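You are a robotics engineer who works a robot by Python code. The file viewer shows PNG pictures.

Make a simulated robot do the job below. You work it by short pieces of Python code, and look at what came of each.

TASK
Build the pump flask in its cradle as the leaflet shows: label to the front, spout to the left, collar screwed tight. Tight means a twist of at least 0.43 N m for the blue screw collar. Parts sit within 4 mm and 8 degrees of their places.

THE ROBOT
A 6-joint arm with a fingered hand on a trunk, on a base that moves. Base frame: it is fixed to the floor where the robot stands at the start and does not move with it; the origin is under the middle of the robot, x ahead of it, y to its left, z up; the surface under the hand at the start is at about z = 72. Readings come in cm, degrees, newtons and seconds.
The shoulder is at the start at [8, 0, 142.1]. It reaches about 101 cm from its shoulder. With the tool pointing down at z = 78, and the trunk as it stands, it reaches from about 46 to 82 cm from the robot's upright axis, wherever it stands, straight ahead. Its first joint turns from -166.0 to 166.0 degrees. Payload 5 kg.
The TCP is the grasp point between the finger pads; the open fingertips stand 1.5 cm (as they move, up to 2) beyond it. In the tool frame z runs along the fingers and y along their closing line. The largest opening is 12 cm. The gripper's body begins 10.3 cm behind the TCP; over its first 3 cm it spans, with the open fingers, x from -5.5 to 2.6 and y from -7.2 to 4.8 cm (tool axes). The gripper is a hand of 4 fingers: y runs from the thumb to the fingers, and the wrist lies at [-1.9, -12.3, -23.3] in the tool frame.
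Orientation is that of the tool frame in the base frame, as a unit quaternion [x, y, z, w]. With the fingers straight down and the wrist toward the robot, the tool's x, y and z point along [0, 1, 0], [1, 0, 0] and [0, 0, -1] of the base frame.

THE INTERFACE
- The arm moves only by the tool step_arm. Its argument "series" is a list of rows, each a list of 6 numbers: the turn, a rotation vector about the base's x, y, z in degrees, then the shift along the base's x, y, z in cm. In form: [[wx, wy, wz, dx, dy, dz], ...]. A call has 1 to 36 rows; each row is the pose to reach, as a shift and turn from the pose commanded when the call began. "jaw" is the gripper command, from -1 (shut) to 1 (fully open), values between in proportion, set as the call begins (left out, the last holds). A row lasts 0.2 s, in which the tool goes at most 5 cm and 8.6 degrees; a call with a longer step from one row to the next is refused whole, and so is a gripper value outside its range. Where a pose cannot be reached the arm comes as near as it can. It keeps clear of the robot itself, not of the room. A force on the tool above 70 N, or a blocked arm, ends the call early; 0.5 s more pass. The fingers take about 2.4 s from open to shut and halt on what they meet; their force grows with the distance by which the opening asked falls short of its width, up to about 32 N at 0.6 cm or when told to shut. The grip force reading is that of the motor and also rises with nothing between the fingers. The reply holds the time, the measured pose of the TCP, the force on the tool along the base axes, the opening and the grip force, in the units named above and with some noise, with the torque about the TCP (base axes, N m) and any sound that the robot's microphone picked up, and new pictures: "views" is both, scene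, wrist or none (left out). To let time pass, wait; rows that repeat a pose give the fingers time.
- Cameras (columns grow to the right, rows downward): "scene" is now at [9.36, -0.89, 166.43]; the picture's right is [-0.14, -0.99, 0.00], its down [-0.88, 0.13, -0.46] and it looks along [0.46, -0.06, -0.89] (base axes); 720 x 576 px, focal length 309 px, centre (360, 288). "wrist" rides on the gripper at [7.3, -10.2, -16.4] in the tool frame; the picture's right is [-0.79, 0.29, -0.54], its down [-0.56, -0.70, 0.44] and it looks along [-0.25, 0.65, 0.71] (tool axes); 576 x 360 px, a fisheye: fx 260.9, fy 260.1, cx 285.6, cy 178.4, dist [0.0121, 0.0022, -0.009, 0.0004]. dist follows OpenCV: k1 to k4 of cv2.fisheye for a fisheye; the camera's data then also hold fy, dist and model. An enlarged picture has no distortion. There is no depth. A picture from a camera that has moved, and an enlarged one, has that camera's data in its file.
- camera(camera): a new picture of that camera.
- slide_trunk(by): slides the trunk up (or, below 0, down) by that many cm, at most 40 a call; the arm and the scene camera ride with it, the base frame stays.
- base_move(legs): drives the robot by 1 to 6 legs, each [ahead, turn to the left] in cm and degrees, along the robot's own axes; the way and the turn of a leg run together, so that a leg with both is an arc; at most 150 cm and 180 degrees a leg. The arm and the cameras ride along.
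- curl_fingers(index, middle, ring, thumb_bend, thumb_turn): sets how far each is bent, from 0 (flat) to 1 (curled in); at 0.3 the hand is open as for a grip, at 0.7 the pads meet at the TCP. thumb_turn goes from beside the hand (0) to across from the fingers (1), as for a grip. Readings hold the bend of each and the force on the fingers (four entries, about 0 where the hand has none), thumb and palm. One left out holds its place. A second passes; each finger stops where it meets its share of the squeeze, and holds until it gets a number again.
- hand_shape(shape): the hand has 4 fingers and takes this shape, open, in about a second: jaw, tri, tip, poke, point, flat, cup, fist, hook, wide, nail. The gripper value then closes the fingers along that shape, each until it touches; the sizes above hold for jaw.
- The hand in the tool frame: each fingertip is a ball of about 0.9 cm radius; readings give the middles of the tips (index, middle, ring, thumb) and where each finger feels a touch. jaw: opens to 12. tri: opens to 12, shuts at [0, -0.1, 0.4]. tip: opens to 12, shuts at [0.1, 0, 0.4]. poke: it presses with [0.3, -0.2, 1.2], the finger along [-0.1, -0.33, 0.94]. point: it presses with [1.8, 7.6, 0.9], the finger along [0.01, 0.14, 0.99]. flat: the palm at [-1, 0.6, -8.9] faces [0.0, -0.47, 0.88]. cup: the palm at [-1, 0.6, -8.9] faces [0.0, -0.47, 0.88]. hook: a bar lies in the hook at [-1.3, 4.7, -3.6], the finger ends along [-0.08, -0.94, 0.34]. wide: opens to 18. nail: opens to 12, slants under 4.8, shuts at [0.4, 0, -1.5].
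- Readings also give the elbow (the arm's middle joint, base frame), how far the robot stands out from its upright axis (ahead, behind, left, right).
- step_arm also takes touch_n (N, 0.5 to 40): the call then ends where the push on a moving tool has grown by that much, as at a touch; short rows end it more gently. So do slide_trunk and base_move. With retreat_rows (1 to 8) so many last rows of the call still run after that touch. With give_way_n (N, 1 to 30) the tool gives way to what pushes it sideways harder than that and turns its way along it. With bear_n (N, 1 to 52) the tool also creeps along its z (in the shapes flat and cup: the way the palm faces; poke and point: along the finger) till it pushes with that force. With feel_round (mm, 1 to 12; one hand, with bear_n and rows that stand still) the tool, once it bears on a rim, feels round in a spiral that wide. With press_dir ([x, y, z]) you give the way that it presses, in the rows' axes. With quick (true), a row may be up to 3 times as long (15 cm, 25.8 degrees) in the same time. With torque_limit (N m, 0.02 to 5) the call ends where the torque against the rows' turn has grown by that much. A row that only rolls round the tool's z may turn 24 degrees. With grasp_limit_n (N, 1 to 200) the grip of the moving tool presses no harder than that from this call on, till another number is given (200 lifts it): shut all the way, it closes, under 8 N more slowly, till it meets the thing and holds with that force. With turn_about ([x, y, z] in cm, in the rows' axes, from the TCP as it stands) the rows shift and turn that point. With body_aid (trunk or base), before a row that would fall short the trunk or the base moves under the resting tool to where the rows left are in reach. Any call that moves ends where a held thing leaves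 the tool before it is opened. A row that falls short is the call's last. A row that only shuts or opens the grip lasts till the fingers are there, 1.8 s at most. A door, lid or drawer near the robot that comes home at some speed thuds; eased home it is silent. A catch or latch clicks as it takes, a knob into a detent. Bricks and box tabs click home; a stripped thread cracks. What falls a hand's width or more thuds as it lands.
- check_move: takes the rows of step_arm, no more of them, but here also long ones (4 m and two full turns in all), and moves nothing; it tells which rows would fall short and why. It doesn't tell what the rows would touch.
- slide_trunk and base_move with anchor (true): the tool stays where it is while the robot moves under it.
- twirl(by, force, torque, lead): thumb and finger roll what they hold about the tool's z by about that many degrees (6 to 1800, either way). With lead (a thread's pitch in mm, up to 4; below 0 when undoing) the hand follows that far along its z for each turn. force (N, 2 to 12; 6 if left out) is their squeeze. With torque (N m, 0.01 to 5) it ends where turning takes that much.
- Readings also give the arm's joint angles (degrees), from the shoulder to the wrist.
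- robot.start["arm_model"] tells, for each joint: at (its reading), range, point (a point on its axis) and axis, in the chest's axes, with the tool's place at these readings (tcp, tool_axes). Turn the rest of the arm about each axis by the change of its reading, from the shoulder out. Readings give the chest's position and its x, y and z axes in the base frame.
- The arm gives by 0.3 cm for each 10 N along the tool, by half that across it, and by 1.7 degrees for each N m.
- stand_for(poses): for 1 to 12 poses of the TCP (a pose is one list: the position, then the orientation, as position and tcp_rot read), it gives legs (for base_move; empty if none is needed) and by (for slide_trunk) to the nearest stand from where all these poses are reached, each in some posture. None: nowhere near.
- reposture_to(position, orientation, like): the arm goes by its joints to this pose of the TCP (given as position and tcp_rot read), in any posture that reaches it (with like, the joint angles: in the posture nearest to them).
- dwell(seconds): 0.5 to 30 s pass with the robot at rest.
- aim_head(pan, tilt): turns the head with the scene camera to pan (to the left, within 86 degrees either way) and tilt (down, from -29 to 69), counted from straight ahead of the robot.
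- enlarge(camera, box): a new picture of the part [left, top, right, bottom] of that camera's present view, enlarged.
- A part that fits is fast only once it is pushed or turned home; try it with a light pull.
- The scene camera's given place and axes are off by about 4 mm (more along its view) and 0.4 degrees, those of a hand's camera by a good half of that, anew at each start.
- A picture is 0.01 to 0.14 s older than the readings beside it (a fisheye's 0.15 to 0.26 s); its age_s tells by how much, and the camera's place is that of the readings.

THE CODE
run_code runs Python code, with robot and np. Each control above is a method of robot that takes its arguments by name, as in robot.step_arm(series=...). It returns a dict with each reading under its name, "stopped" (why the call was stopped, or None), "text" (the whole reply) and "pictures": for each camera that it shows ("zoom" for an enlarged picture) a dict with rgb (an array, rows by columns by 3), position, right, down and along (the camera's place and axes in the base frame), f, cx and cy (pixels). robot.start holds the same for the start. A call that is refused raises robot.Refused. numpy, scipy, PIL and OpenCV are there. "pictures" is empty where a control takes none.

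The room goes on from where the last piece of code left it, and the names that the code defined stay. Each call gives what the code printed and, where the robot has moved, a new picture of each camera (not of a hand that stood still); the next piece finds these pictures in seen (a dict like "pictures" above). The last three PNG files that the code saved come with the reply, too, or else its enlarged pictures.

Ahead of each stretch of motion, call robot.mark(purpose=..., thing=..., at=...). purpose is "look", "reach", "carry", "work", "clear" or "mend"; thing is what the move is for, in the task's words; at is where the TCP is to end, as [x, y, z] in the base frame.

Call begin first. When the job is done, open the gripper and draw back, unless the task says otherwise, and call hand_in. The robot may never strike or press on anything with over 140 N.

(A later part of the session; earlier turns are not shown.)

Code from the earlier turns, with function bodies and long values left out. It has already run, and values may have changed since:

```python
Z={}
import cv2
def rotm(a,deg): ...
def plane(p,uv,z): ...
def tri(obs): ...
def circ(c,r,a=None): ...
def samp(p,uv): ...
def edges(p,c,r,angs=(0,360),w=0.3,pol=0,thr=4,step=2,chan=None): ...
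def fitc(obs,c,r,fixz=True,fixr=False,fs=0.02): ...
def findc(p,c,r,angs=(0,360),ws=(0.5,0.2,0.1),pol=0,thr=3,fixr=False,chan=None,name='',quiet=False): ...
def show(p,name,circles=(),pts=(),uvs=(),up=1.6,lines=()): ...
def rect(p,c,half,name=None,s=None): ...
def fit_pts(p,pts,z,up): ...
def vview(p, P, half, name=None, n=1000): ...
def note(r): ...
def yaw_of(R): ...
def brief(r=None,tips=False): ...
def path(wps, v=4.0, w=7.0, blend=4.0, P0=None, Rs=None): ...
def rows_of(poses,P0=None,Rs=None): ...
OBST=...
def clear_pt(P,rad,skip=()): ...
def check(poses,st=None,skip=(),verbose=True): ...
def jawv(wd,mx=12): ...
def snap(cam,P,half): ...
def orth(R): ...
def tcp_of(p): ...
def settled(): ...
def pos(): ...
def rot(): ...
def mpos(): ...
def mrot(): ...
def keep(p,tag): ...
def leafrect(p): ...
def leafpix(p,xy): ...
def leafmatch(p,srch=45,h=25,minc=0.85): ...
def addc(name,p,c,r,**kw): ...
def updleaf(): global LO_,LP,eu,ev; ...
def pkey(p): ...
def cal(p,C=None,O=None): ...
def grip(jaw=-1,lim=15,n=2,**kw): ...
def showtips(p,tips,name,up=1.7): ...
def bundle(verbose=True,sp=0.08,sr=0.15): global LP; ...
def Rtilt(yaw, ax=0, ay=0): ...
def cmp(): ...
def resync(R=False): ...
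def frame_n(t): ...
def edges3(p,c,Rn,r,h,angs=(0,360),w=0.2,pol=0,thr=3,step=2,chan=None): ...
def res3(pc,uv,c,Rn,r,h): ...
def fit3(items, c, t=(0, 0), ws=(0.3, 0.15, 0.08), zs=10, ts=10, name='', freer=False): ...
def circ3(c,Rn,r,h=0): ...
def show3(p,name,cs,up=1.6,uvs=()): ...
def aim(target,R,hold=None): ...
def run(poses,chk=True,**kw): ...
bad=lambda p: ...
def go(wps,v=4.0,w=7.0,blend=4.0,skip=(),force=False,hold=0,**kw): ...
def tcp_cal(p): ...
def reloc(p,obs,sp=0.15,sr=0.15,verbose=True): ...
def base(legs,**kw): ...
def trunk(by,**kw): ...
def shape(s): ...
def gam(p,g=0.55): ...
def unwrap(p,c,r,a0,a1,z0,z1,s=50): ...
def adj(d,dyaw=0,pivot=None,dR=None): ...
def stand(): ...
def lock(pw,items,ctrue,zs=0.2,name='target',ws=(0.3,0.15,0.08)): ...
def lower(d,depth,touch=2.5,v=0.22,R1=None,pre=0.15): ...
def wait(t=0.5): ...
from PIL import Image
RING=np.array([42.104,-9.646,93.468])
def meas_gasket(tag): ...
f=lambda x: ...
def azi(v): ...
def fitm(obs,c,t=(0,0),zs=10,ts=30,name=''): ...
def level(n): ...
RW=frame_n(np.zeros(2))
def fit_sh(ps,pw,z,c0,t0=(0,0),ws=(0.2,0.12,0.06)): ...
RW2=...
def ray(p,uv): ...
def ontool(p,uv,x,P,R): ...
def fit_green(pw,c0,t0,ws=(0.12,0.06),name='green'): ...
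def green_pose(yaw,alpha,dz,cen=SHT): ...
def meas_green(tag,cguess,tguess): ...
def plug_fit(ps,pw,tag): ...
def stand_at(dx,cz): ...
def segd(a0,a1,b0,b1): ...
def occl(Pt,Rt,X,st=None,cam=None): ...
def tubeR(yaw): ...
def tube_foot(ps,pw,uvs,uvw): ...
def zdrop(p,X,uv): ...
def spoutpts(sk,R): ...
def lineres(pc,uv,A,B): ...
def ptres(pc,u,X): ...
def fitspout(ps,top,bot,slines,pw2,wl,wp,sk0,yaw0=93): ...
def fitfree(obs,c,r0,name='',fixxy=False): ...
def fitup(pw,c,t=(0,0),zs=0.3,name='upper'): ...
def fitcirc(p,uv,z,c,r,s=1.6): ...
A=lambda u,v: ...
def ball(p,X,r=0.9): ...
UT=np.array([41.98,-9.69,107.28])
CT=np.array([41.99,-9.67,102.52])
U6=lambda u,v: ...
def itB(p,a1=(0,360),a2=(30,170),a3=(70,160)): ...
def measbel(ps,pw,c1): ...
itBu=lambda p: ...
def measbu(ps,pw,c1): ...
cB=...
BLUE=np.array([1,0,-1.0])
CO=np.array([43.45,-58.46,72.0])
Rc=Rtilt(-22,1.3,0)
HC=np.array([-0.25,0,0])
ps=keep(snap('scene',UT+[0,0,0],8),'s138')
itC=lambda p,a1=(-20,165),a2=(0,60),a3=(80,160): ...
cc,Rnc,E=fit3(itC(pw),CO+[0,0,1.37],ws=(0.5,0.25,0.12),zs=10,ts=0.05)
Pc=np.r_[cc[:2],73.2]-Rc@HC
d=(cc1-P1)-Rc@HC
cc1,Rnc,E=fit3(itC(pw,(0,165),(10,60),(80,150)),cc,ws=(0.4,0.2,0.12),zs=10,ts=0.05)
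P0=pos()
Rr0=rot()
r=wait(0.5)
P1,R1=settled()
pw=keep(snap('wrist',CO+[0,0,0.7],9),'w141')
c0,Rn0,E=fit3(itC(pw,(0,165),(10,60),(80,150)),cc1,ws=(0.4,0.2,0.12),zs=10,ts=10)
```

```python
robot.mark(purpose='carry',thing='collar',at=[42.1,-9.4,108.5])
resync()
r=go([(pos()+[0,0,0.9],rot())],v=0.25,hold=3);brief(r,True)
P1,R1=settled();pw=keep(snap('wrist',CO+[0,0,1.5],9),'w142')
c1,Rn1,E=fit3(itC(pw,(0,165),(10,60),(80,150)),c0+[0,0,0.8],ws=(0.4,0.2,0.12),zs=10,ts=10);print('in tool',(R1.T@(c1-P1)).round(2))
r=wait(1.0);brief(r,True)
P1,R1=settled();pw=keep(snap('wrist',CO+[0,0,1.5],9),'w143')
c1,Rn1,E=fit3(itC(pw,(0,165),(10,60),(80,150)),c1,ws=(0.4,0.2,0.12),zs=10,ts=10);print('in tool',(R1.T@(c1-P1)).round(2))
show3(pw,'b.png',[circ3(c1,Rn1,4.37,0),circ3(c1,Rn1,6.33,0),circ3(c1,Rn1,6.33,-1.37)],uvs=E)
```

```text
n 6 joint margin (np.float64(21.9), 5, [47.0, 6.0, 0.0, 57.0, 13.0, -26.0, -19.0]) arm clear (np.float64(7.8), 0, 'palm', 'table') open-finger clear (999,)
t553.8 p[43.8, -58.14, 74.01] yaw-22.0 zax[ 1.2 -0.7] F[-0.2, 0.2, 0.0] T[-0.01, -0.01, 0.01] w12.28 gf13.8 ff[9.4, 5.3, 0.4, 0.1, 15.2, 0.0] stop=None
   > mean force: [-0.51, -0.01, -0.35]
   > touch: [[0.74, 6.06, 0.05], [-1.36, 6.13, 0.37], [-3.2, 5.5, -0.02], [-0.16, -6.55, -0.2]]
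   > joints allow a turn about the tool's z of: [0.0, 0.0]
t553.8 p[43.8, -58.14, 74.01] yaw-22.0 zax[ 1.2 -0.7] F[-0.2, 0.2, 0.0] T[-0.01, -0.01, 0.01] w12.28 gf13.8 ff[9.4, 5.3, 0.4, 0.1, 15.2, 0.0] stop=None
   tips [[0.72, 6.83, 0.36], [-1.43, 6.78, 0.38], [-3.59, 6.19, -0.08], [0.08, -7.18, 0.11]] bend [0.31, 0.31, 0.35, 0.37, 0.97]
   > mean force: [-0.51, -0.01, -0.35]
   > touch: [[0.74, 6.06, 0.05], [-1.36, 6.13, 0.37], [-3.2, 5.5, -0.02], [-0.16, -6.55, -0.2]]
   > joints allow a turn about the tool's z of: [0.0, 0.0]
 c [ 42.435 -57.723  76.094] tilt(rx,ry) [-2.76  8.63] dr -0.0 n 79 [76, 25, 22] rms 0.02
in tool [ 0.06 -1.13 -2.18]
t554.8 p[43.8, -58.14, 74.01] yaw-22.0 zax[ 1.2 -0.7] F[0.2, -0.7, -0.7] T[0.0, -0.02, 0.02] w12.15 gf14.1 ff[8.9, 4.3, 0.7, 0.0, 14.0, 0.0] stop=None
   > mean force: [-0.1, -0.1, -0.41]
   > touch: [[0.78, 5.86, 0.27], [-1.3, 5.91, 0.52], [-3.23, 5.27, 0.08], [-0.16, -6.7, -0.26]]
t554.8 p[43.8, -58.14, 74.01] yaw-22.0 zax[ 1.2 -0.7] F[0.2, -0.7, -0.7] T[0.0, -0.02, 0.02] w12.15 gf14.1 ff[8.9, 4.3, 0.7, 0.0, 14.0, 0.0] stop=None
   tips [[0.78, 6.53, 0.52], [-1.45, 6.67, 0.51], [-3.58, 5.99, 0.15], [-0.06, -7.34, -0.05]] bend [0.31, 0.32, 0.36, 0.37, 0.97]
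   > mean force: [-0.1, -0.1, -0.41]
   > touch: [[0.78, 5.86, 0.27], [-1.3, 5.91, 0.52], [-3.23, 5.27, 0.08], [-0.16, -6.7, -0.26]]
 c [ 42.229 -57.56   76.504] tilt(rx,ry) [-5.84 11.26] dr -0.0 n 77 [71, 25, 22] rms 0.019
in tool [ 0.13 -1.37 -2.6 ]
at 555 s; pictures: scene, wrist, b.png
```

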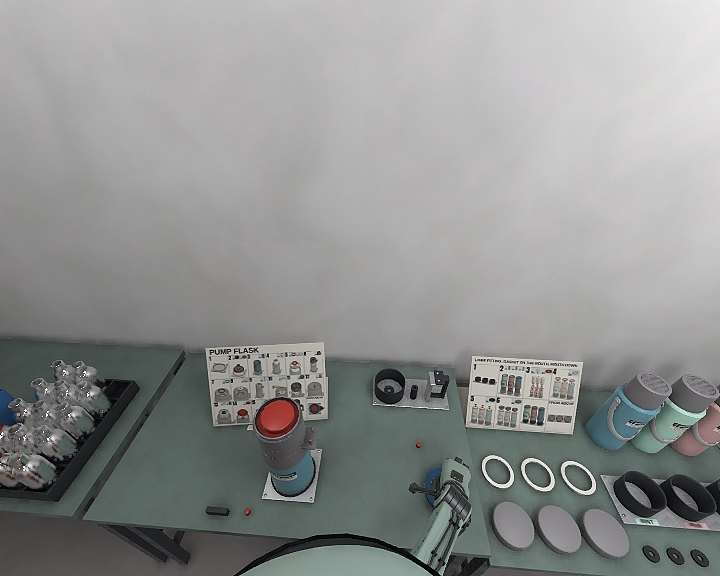

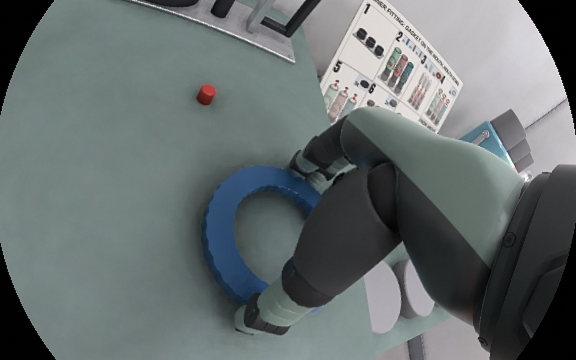

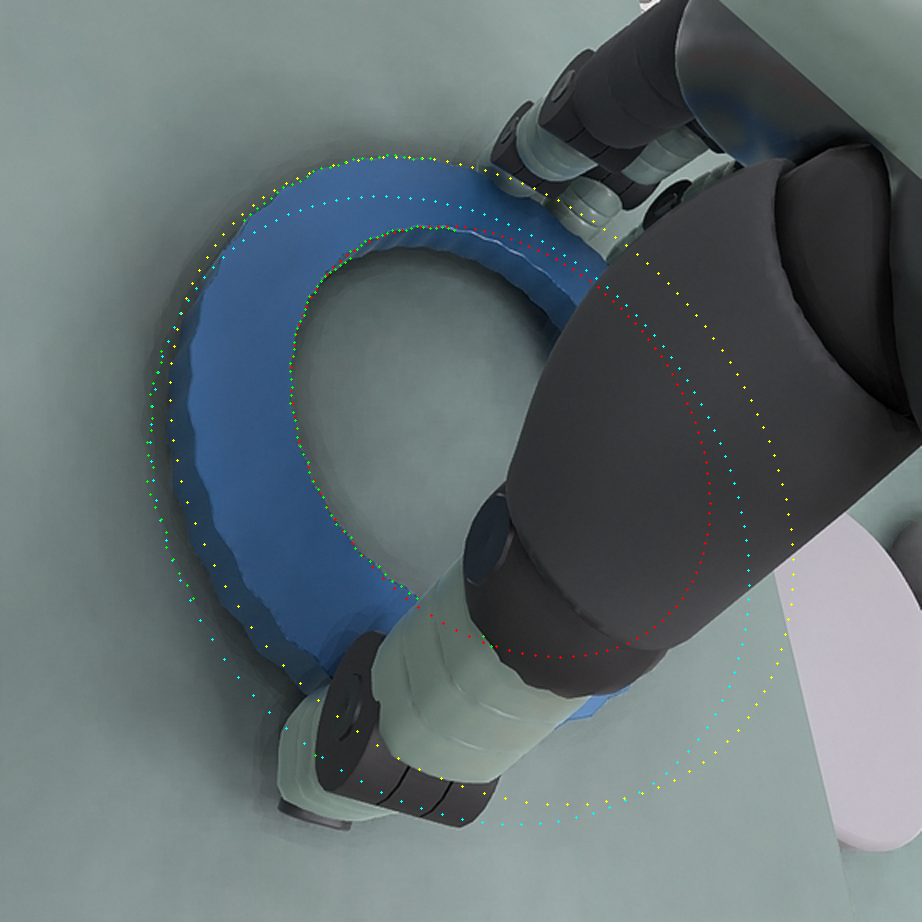

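```python
itC=lambda p,a1=(0,165),a2=(10,60),a3=(80,150):[(p,4.37,0,(75,a1[1]),-BLUE),(p,4.37,0,(-15,35),1),(p,6.33,0,a2,BLUE),(p,6.33,-1.37,a3,BLUE),(p,6.33,0,(90,150),np.array([0,-0.5,-1]))]
for k,dz in (('w141',0),('w142',0.8),('w143',0.8)):
    p=Z[k];Pq,Rq=tcp_of(robot.camera(camera='wrist')['pictures']['wrist']) if k=='w143' else (None,None)
    c,Rn,E=fit3(itC(p),c0+[0,0,dz],ws=(0.4,0.2,0.12),zs=10,ts=10,name=k)
    pc=cal(p);print('   rel. camera',(c-pc['position']).round(2))
show3(p,'b.png',[circ3(c,Rn,4.37,0),circ3(c,Rn,6.33,0),circ3(c,Rn,6.33,-1.37)],uvs=E);print((Rq.T@(c-Pq)).round(2))
```

```text
w141 c [ 43.432 -58.493  73.261] tilt(rx,ry) [0.54 0.42] dr -0.0 n 134 [42, 25, 25, 35, 30] rms 0.021
   rel. camera [  6.94 -10.95 -15.93]
w142 c [ 43.412 -58.505  73.936] tilt(rx,ry) [0.47 1.29] dr -0.0 n 133 [42, 25, 25, 35, 29] rms 0.021
   rel. camera [  6.84 -10.9  -16.01]
w143 c [ 43.295 -58.47   73.921] tilt(rx,ry) [-0.99  2.68] dr -0.0 n 136 [43, 25, 25, 35, 30] rms 0.021
   rel. camera [  6.72 -10.86 -16.03]
[-0.31 -0.1   0.02]
at 555 s; pictures: b.png
```

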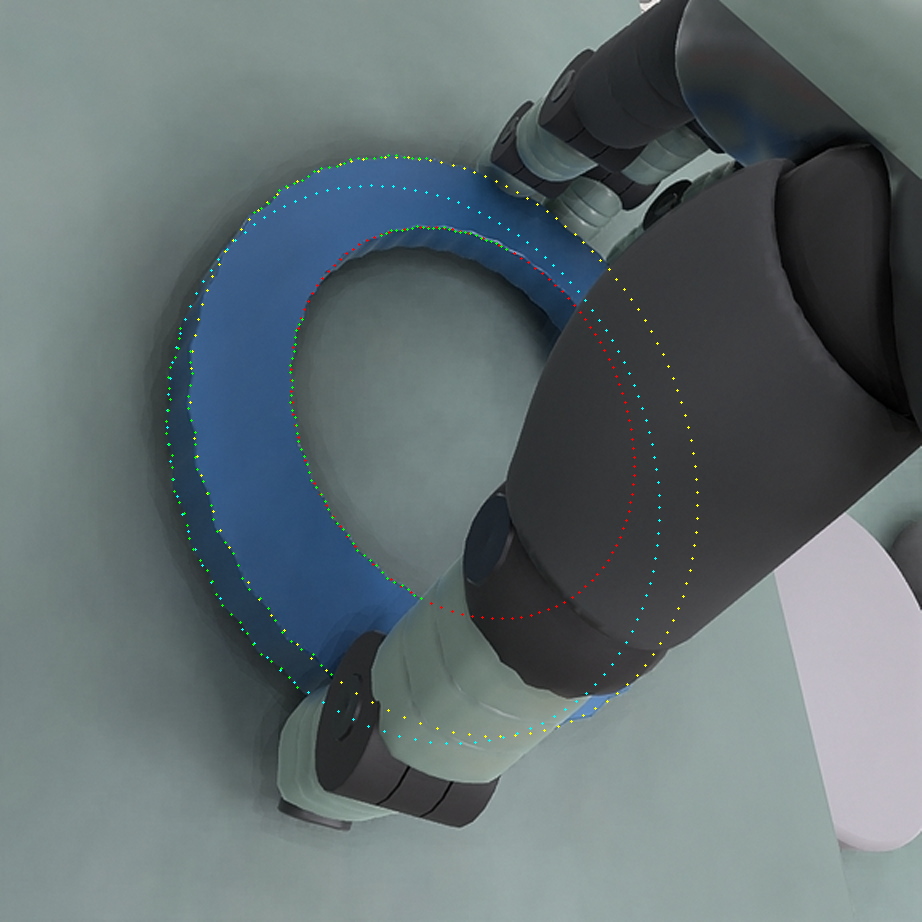

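```python
r=wait(1.5);brief(r,True)
P1,R1=settled();pw=keep(snap('wrist',CO+[0,0,1.5],9),'w144')
c1,Rn1,E=fit3(itC(pw),c,ws=(0.4,0.2,0.12),zs=10,ts=10);print('in tool',(R1.T@(c1-P1)).round(2),(c1-cal(pw)['position']).round(2))
```

```text
t556.3 p[43.8, -58.14, 74.02] yaw-22.0 zax[ 1.2 -0.7] F[0.0, 0.3, 0.6] T[0.05, -0.02, -0.04] w12.22 gf14.4 ff[10.7, 4.9, 0.6, 0.1, 16.4, 0.1] stop=None
   > mean force: [0.0, -0.13, -0.35]
   > touch: [[0.74, 5.99, 0.39], [-1.15, 6.01, 0.53], [-3.34, 5.41, 0.14], [-0.07, -6.57, -0.26]]
t556.3 p[43.8, -58.14, 74.02] yaw-22.0 zax[ 1.2 -0.7] F[0.0, 0.3, 0.6] T[0.05, -0.02, -0.04] w12.22 gf14.4 ff[10.7, 4.9, 0.6, 0.1, 16.4, 0.1] stop=None
   tips [[0.81, 6.63, 0.39], [-1.4, 6.74, 0.53], [-3.64, 6.04, 0.12], [0.14, -7.24, -0.05]] bend [0.3, 0.31, 0.36, 0.37, 0.97]
   > mean force: [0.0, -0.13, -0.35]
   > touch: [[0.74, 5.99, 0.39], [-1.15, 6.01, 0.53], [-3.34, 5.41, 0.14], [-0.07, -6.57, -0.26]]
 c [ 43.349 -58.441  73.822] tilt(rx,ry) [-3.39  4.02] dr -0.0 n 133 [42, 25, 25, 35, 29] rms 0.021
in tool [-0.26 -0.07  0.11] [  6.78 -10.83 -16.13]
at 556 s; pictures: scene, wrist, 1414_zoom.png
```

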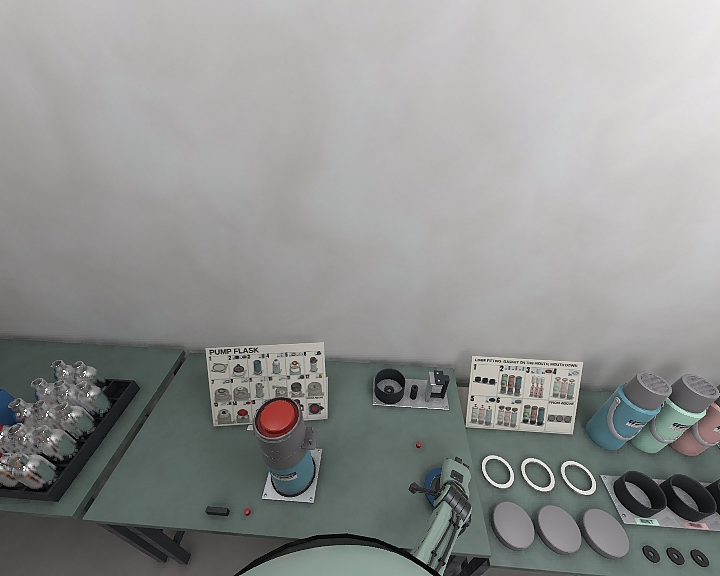

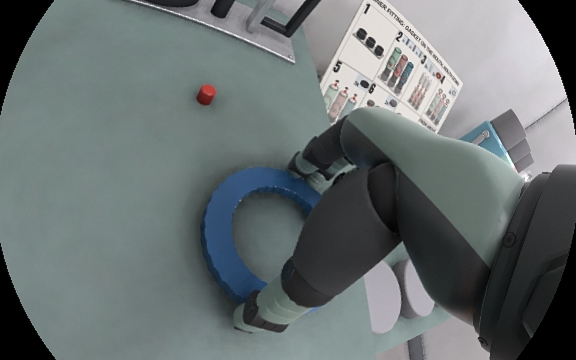

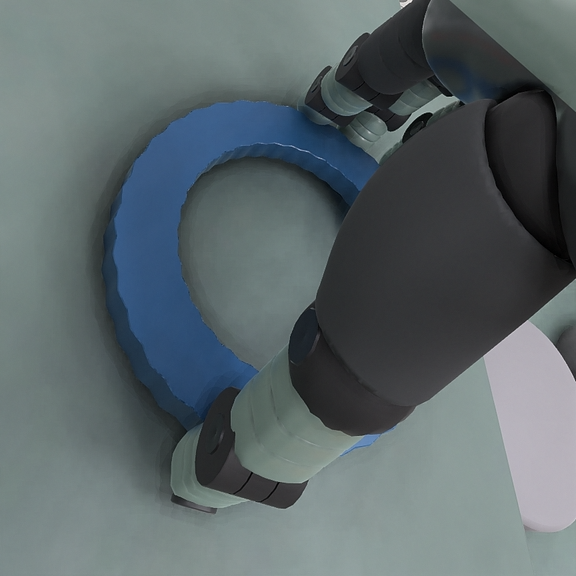

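```python
P1,R1=settled();pw=keep(snap('wrist',CO+[0,0,1.5],9),'w145')
c2,Rn2,E=fit3(itC(pw),c1,t=(-3.4,4),ws=(0.4,0.2,0.12),zs=10,ts=10)
ks=['w29','w30','w31','w32','w33','s33','w34','s34','w35','s35','s36','w36']
ims=[]
for k in ks:
    im=Image.fromarray(Z[k]['rgb']).convert('RGB');im.thumbnail((400,400));c=Image.new('RGB',(400,400));c.paste(im,(0,0));a=np.array(c);cv2.putText(a,k,(5,20),0,0.7,(255,255,0),2);ims.append(a)
Image.fromarray(np.vstack([np.hstack(ims[i:i+4]) for i in (0,4,8)])).save('a.png')
print(RING, RW, RW2)
```

```text
c [ 43.348 -58.44   73.825] tilt(rx,ry) [-3.42  4.05] dr -0.0 n 132 [42, 25, 25, 35, 29] rms 0.02
[42.104 -9.646 93.468] [[1. 0. 0.]
 [0. 1. 0.]
 [0. 0. 1.]] [[ 9.99740247e-01 -4.12905413e-05  2.27911454e-02]
 [-4.12905413e-05  9.99993436e-01  3.62290200e-03]
 [-2.27911454e-02 -3.62290200e-03  9.99733684e-01]]
at 556 s; pictures: a.png
```

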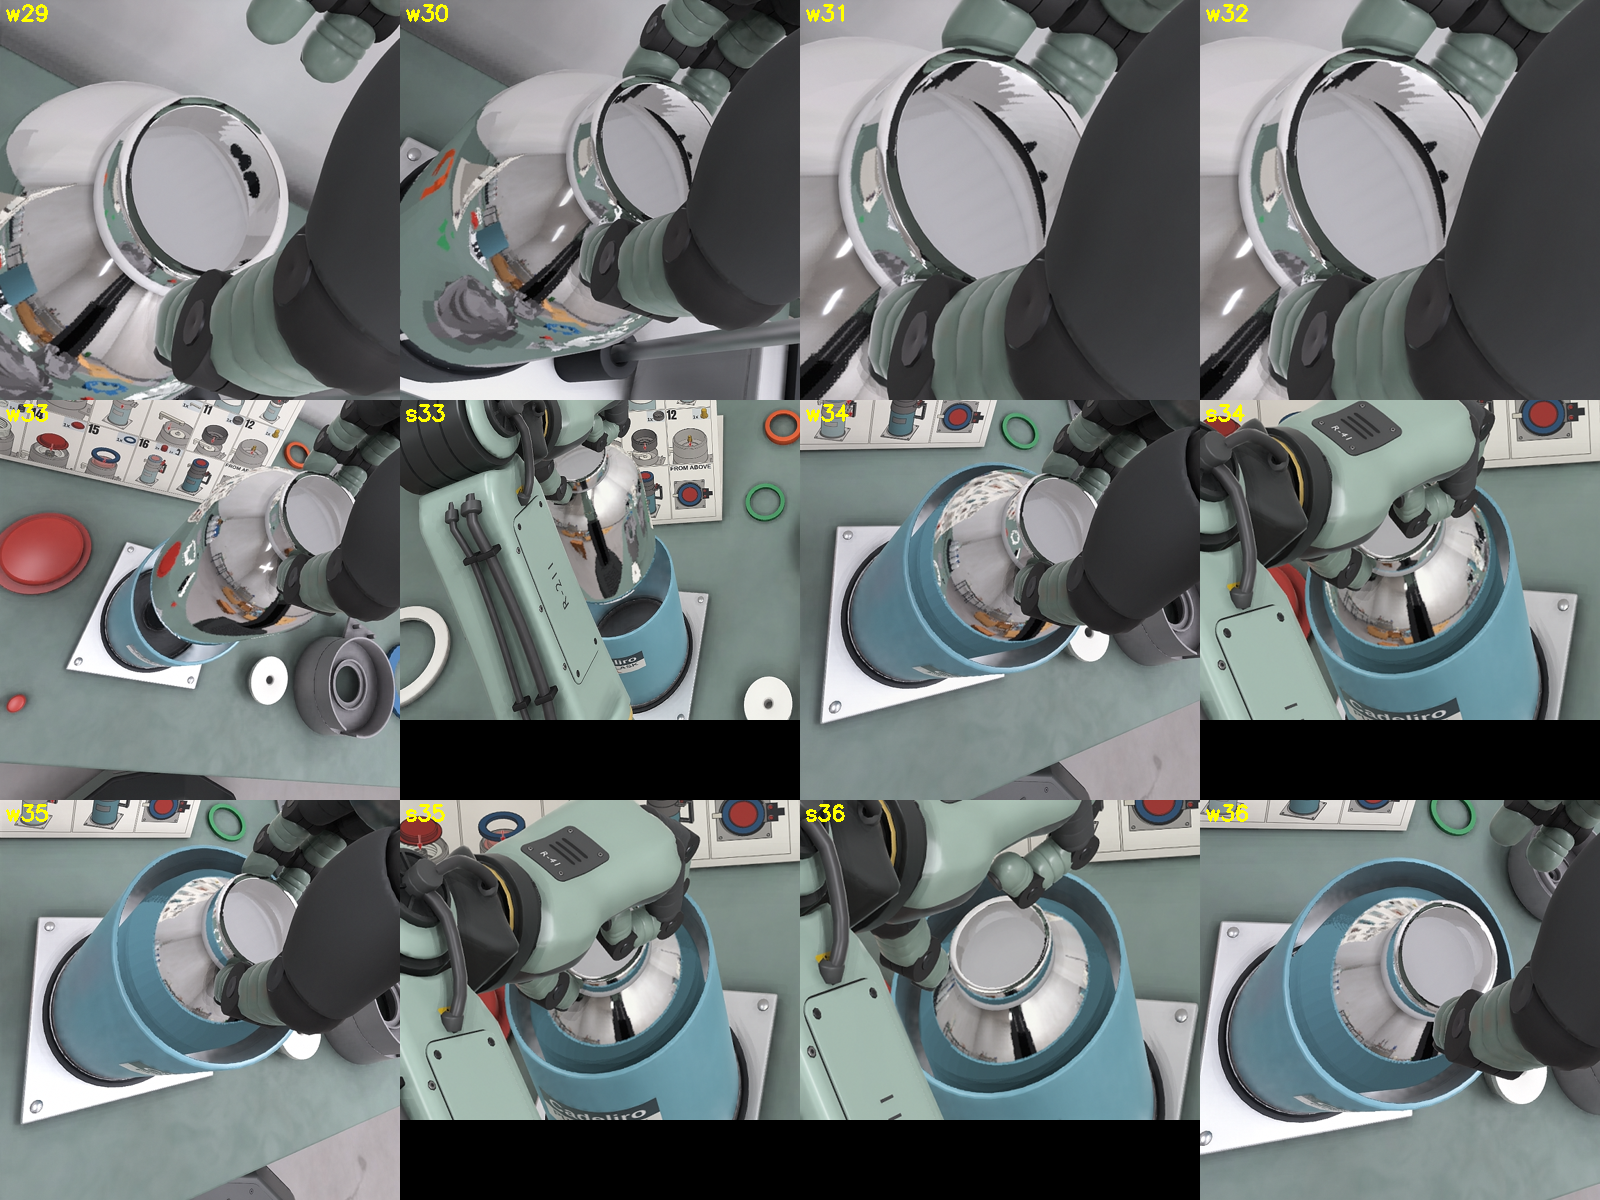

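```python
ks=['w37','w38','w39','s39','w40','s40','w41','w43','w44','w47','w48','w49','w61','w62','w63','w64']
ims=[]
for k in ks:
    im=Image.fromarray(Z[k]['rgb']).convert('RGB');im.thumbnail((400,400));c=Image.new('RGB',(400,400));c.paste(im,(0,0));a=np.array(c);cv2.putText(a,k,(5,20),0,0.7,(255,255,0),2);ims.append(a)
Image.fromarray(np.vstack([np.hstack(ims[i:i+4]) for i in (0,4,8,12)])).save('a.png')
```

```text
at 556 s; pictures: a.png
```

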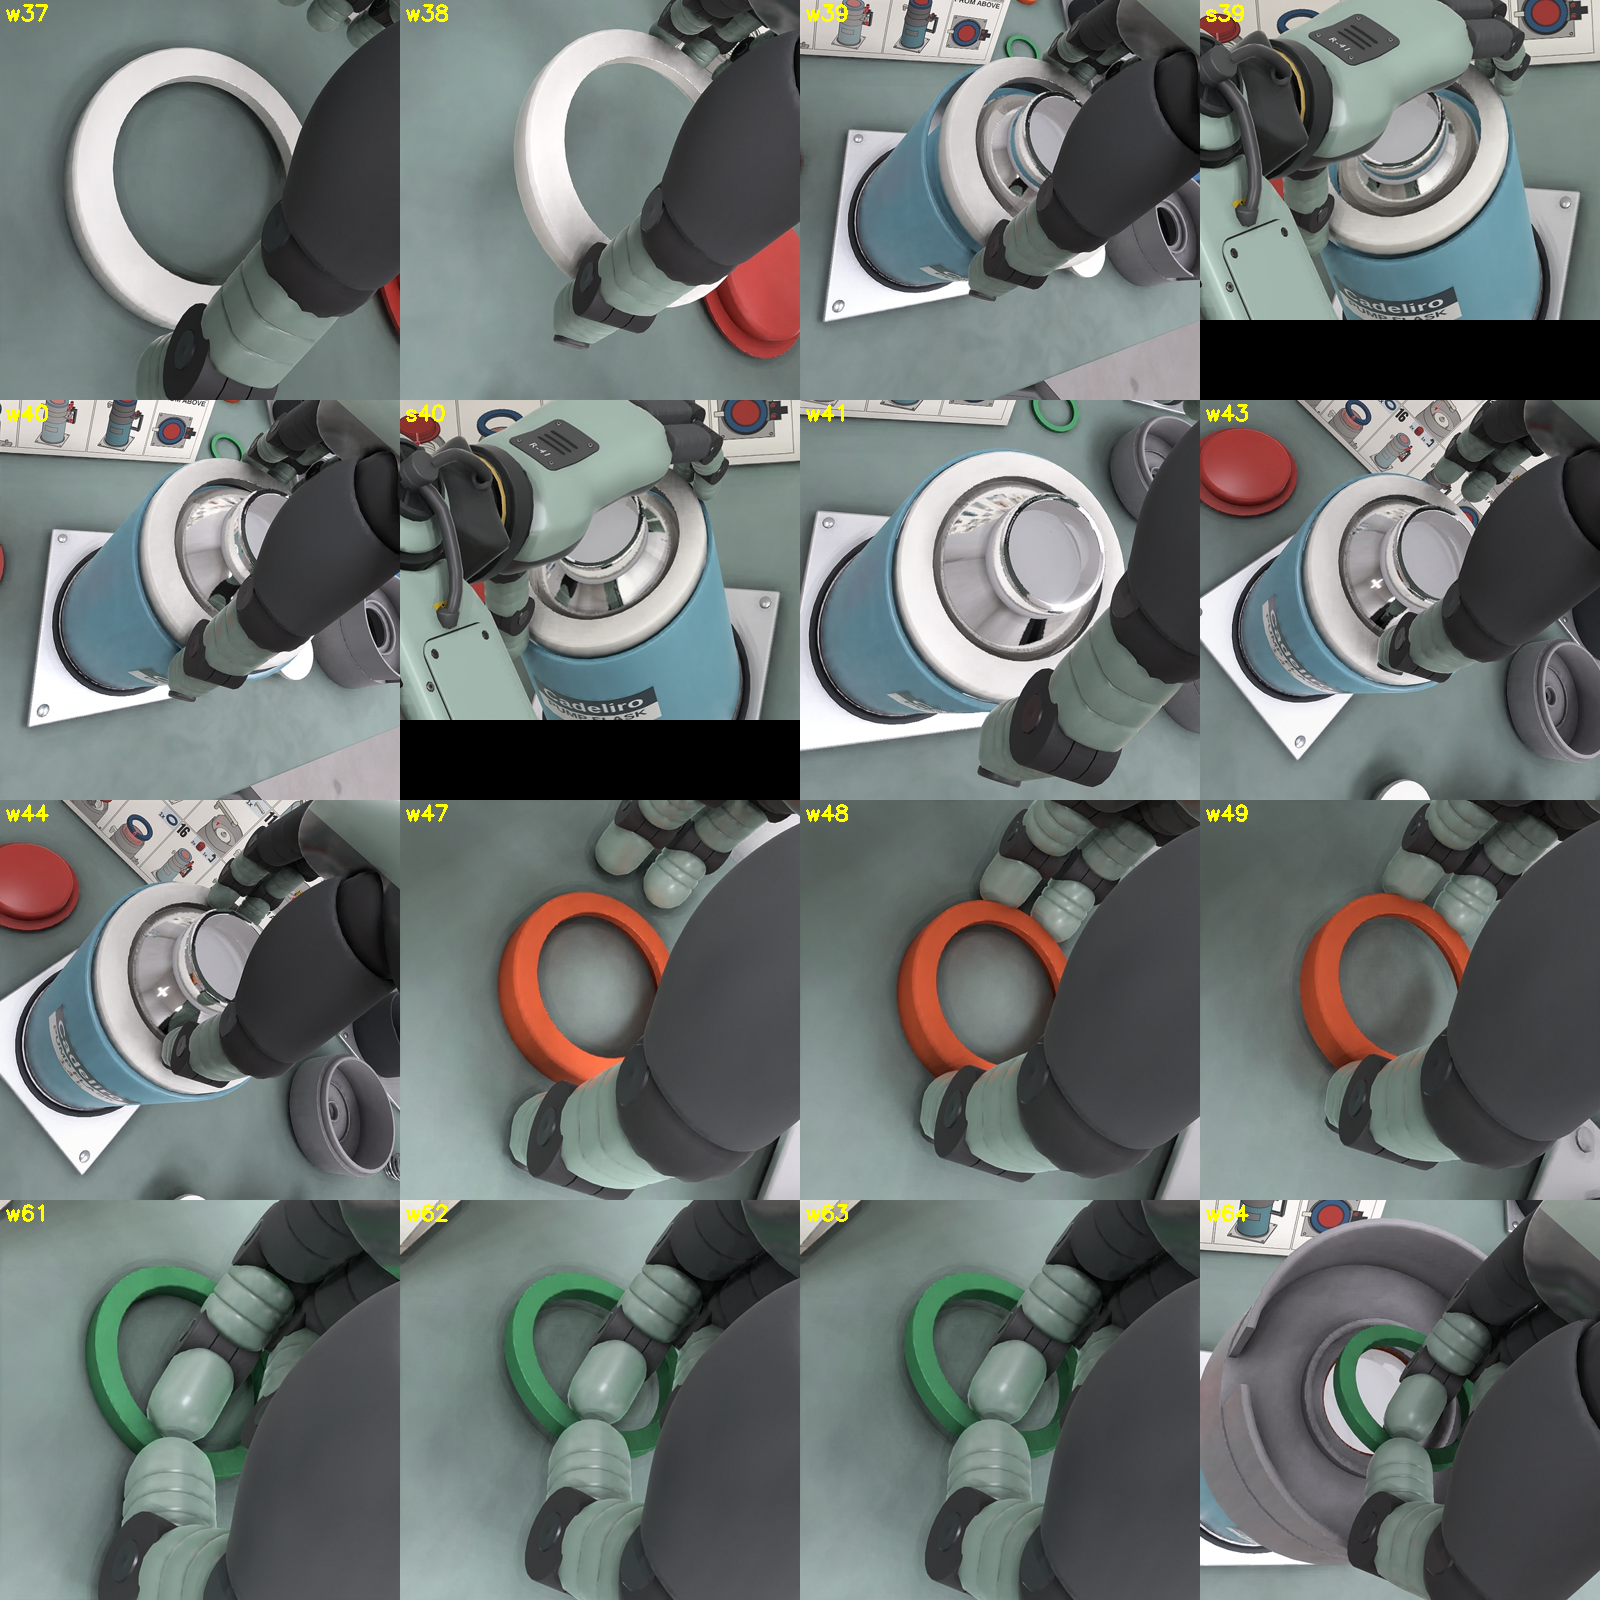

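```python
robot.mark(purpose='mend',thing='collar',at=[43.6,-58.2,73.2])
resync();P0=pos();Rc=Rtilt(-22,1.5,-2.5)
ps_=path([(P0+[0,0,-0.5],Rc),(P0+[0,0,-1.15],Rc)],v=0.13,w=0.9,blend=0.1)
r=run(ps_,touch_n=6.5,grasp_limit_n=3.5,jaw=-1,chk=False);brief(r,True)
r=wait(0.6);brief(r,True)
P1,R1=settled();pw=keep(snap('wrist',CO+[0,0,0.7],9),'w146')
c0,Rn0,E=fit3(itC(pw),CO+[0,0,1.3],ws=(0.4,0.2,0.12),zs=10,ts=10);print(P1,'in tool',(R1.T@(c0-P1)).round(2))
show3(pw,'b.png',[circ3(c0,Rn0,4.37,0),circ3(c0,Rn0,6.33,0),circ3(c0,Rn0,6.33,-1.37)],uvs=E)
```

```text
t559.2 p[43.81, -58.21, 73.33] yaw-22.1 zax[ 0.5 -2.6] F[-0.2, -0.4, 1.7] T[0.01, -0.14, -0.01] w12.45 gf3.4 ff[2.7, 2.2, 0.5, 0.0, 4.3, 0.0] stop=stopped in row 11: the force on the tool changed by as much as was asked; the commanded pose now lies on the row's line, as far along as the tool got
   tips [[0.69, 6.8, 0.41], [-1.39, 6.68, 0.37], [-3.5, 6.07, 0.14], [0.01, -7.41, -0.04]] bend [0.31, 0.31, 0.36, 0.37, 0.97]
   > touch: [[0.69, 5.96, 0.02], [-1.08, 6.17, 0.58], [-3.11, 5.38, 0.09], [-0.04, -6.64, -0.13]]
   > joints allow a turn about the tool's z of: [0.0, 0.0]
   > stopped in row 11: the force on the tool changed by as much as was asked; the commanded pose now lies on the row's line, as far along as the tool got
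t559.8 p[43.74, -58.25, 73.31] yaw-21.7 zax[ 0.3 -2.7] F[0.9, -0.6, 2.2] T[-0.05, -0.21, -0.06] w12.45 gf3.5 ff[2.9, 2.8, 0.7, 0.0, 4.1, 0.0] stop=None
   > mean force: [0.14, -0.68, 2.56]
   > touch: [[0.71, 5.95, -0.01], [-1.04, 6.41, 0.82], [-3.07, 5.42, 0.07], [-0.05, -6.6, -0.21]]
t559.8 p[43.74, -58.25, 73.31] yaw-21.7 zax[ 0.3 -2.7] F[0.9, -0.6, 2.2] T[-0.05, -0.21, -0.06] w12.45 gf3.5 ff[2.9, 2.8, 0.7, 0.0, 4.1, 0.0] stop=None
   tips [[0.69, 6.8, 0.41], [-1.39, 6.68, 0.37], [-3.5, 6.07, 0.14], [0.01, -7.41, -0.04]] bend [0.31, 0.31, 0.36, 0.37, 0.97]
   > mean force: [0.14, -0.68, 2.56]
   > touch: [[0.71, 5.95, -0.01], [-1.04, 6.41, 0.82], [-3.07, 5.42, 0.07], [-0.05, -6.6, -0.21]]
 c [ 43.336 -58.487  73.402] tilt(rx,ry) [0.46 1.23] dr -0.0 n 137 [43, 25, 25, 35, 30] rms 0.022
[ 43.53576286 -58.22981375  73.34607275] in tool [-0.31 -0.09 -0.04]
at 560 s; pictures: scene, wrist, b.png
```

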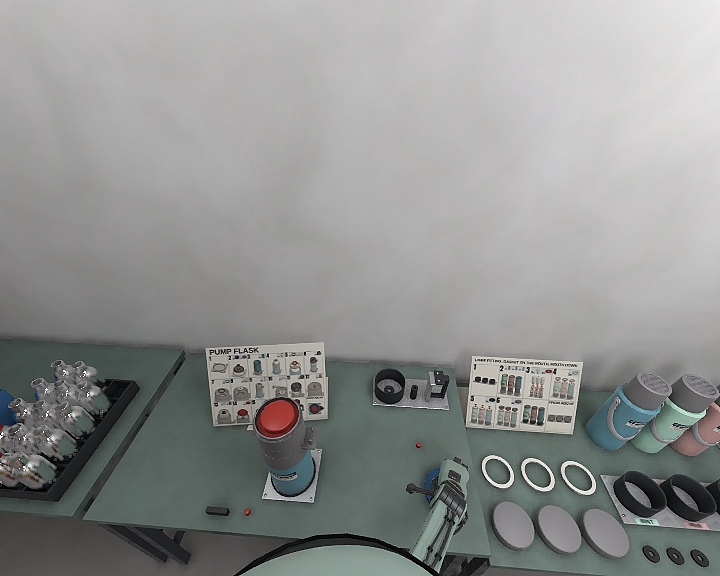

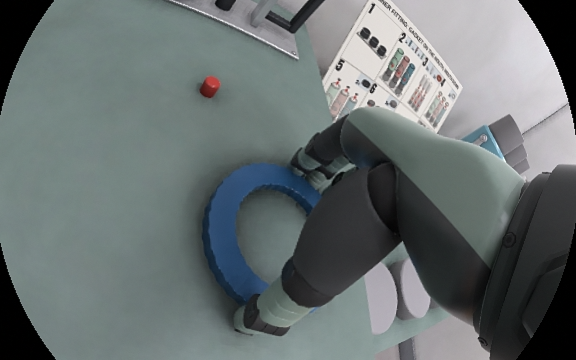

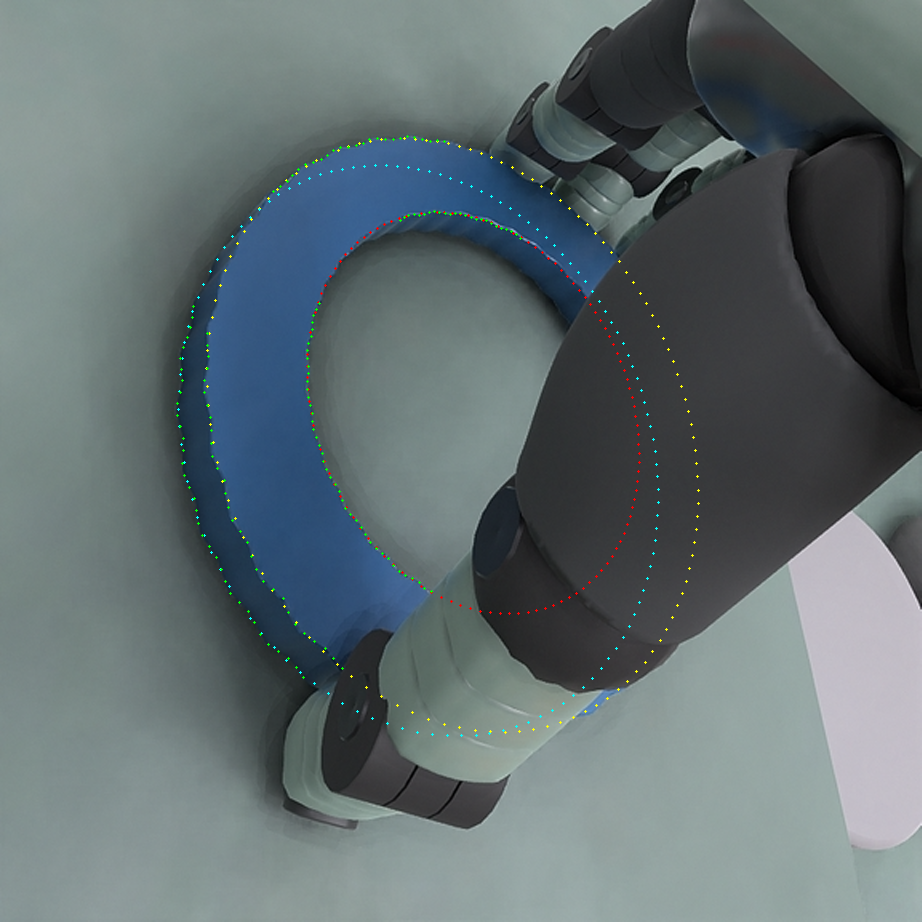

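```python
resync();P0=pos();Rc=Rtilt(-22,2.7,-2.5)
r=run(path([(P0+[0,0,-0.17],Rc)],v=0.06,w=0.4)+[(P0+[0,0,-0.17],Rc)],chk=False);brief(r,True)
resync();P0=pos()
r=run(path([(P0+[0,0,0.9],Rc)],v=0.35)+[(P0+[0,0,0.9],Rc)]*2,chk=False);brief(r,True)
pwa=keep(snap('wrist',CO+[0,0,1.5],9),'w147');Pa,Ra=settled()
r=wait(1.5);brief(r,True)
pwb=keep(snap('wrist',CO+[0,0,1.5],9),'w148');Pb_,Rb_=settled()
for p,Pq,Rq in ((pwa,Pa,Ra),(pwb,Pb_,Rb_)):
    c,Rn,E=fit3(itC(p),c0+[0,0,0.65],ws=(0.4,0.2,0.12),zs=10,ts=10);print('   in tool',(Rq.T@(c-Pq)).round(2),'normal in tool',np.degrees(Rq.T@Rn[:,2])[:2].round(2))
```

```text
t561.2 p[43.79, -58.03, 73.15] yaw-21.8 zax[ 1.  -3.3] F[0.4, 0.8, 5.4] T[0.07, 0.09, -0.05] w12.45 gf3.6 ff[2.4, 2.3, 0.4, 0.1, 7.8, 0.0] stop=None
   tips [[0.69, 6.8, 0.41], [-1.39, 6.68, 0.37], [-3.5, 6.07, 0.14], [0.01, -7.41, -0.04]] bend [0.31, 0.31, 0.36, 0.37, 0.97]
   > touch: [[0.69, 6.07, -0.05], [-1.11, 6.27, 0.74], [-3.12, 5.36, 0.05], [0.13, -7.35, 0.19]]
   > joints allow a turn about the tool's z of: [0.0, 0.0]
t562.7 p[43.8, -58.17, 74.05] yaw-21.8 zax[ 1.5 -3.4] F[-0.5, 0.0, -0.1] T[-0.03, 0.0, -0.03] w12.53 gf3.4 ff[2.2, 1.9, 0.4, 0.1, 4.5, 0.0] stop=None
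   tips [[0.69, 6.8, 0.41], [-1.49, 6.69, 0.46], [-3.5, 6.07, 0.14], [0.01, -7.41, -0.04]] bend [0.31, 0.31, 0.36, 0.37, 0.97]
   > mean force: [-0.23, 0.1, -0.51]
   > touch: [[0.68, 6.0, 0.11], [-1.3, 6.0, 0.44], [-3.12, 5.36, 0.13], [-0.13, -6.58, -0.17]]
   > joints allow a turn about the tool's z of: [0.0, 0.0]
t564.2 p[43.83, -58.18, 74.06] yaw-21.8 zax[ 1.5 -3.4] F[-0.3, 0.8, -0.4] T[-0.02, 0.0, 0.02] w12.53 gf3.3 ff[2.2, 1.8, 0.5, 0.1, 4.5, 0.0] stop=None
   > mean force: [-0.13, 0.25, -0.62]
   > touch: [[0.74, 5.91, 0.12], [-1.33, 6.01, 0.44], [-3.08, 5.35, 0.19], [-0.12, -6.63, -0.24]]
t564.2 p[43.83, -58.18, 74.06] yaw-21.8 zax[ 1.5 -3.4] F[-0.3, 0.8, -0.4] T[-0.02, 0.0, 0.02] w12.53 gf3.3 ff[2.2, 1.8, 0.5, 0.1, 4.5, 0.0] stop=None
   tips [[0.69, 6.8, 0.41], [-1.49, 6.69, 0.46], [-3.5, 6.07, 0.14], [0.01, -7.41, -0.04]] bend [0.31, 0.31, 0.36, 0.37, 0.97]
   > mean force: [-0.13, 0.25, -0.62]
   > touch: [[0.74, 5.91, 0.12], [-1.33, 6.01, 0.44], [-3.08, 5.35, 0.19], [-0.12, -6.63, -0.24]]
 c [ 43.472 -58.502  73.998] tilt(rx,ry) [-0.88  1.03] dr -0.0 n 131 [42, 25, 25, 35, 29] rms 0.02
   in tool [-0.33 -0.09  0.02] normal in tool [-1.39  3.26]
 c [ 43.499 -58.503  74.007] tilt(rx,ry) [-0.95  1.05] dr -0.0 n 132 [43, 25, 25, 35, 29] rms 0.02
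   in tool [-0.33 -0.09  0.02] normal in tool [-1.31  3.28]
at 564 s; pictures: scene, wrist, 1432_zoom.png, 1436_zoom.png
```

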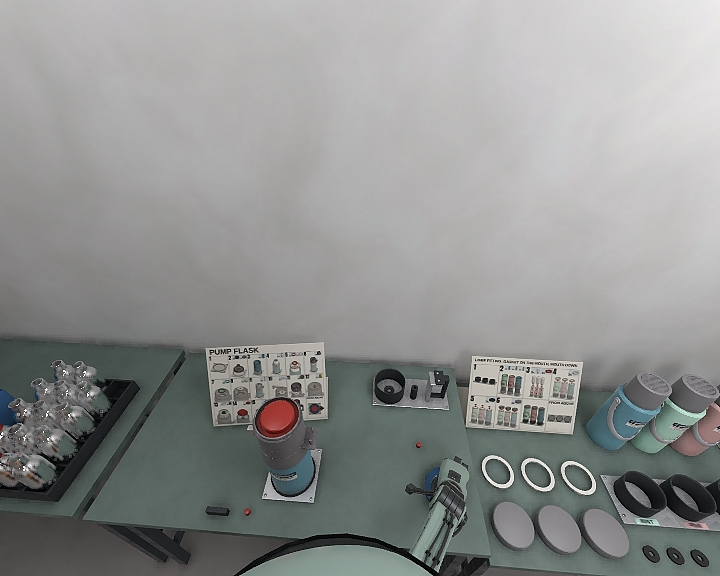

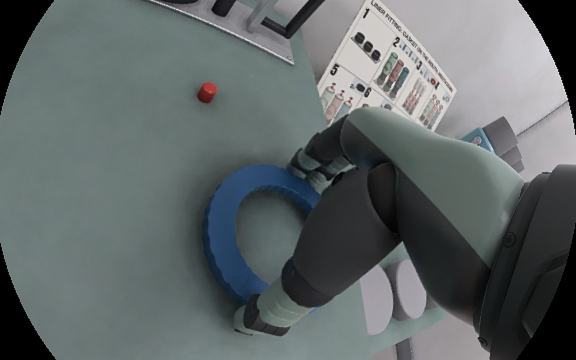

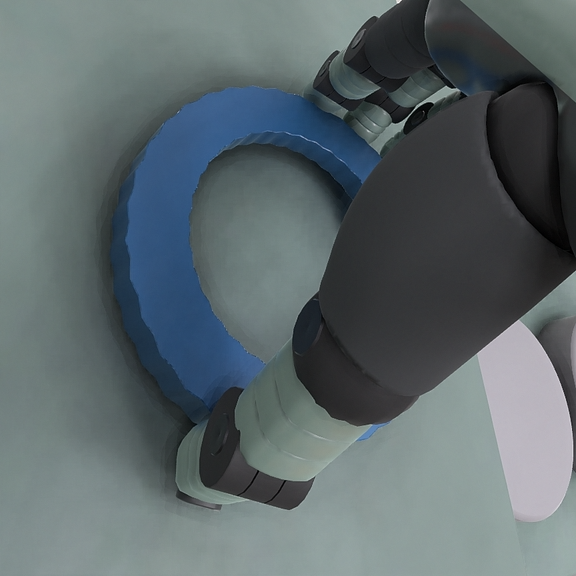

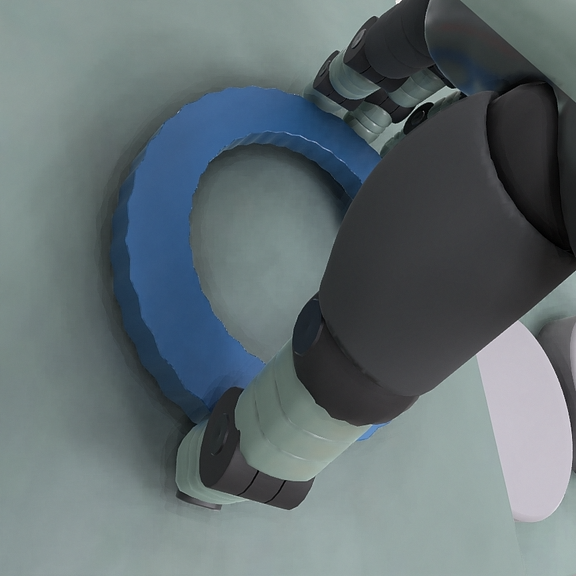

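```python
robot.mark(purpose='carry',thing='collar',at=[42.1,-9.4,108.5])
resync();P0=pos();Rc0=rot();Rc2=rotm([1,0,0],1.2)@rotm([0,1,0],-0.4)@Rc0
HC=np.array([-0.33,-0.09,0.0]);Pg=np.r_[CT[:2],110.25]-Rc2@HC+[0,0.05,0];print(Pg)
ps_=path([(P0+[0,0,2],Rc0)],v=0.9)[:-1];
ps_=path([(P0+[0,0,9],Rc0),(np.array([43.3,-42,101]),Rc2),(np.array([42.6,-24,111.8]),Rc2),(Pg+[0,0,1.4],Rc2),(Pg,Rc2)],v=3.0,blend=3)
ps_=[(P0+[0,0,0.4],Rc0)]+ps_
print(check(ps_,skip=('stack',)))
r=run(ps_+[ps_[-1]]*3);brief(r,True)
P1,R1=settled();print(P1)
ps=keep(snap('scene',UT+[0,0,1.5],8.5),'s149');pw=keep(snap('wrist',UT+[0,0,1.5],9.5),'w149')
c1=P1+R1@HC
for p,n in ((ps,'a.png'),(pw,'b.png')): show3(p,n,[circ(UT-[0,0,0.83],6.39),circ(c1,4.37),circ(c1,6.33),circ(c1-[0,0,1.37],6.33),circ(cB+[0,0,2.07],4.01)])
```

```text
[ 42.19755085  -9.34812933 110.24700289]
n 27 joint margin (np.float64(7.5), 11, [24.0, -8.0, 0.0, 115.0, -10.0, -69.0, 14.0]) arm clear (np.float64(8.9), 0, 'palm', 'table') open-finger clear (np.float64(10.0), 26, 'spoutbar')
True
t570.3 p[42.45, -9.21, 110.13] yaw-21.7 zax[ 1.8 -2.2] F[0.1, 0.1, 0.1] T[0.0, 0.02, -0.01] w12.52 gf3.8 ff[2.3, 1.7, 0.2, 0.0, 4.0, 0.0] stop=None
   tips [[0.69, 6.8, 0.41], [-1.44, 6.65, 0.55], [-3.66, 6.12, 0.09], [0.01, -7.41, -0.04]] bend [0.31, 0.31, 0.35, 0.37, 0.97]
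   > mean force: [0.19, 0.23, -0.36]
   > touch: [[0.71, 5.95, 0.05], [-1.26, 6.07, 0.42], -, [-0.09, -6.59, -0.29]]
   > joints allow a turn about the tool's z of: [20.0, -130.0]
[ 42.16412126  -9.22125458 110.16518694]
at 570 s; pictures: scene, wrist, a.png, b.png
```

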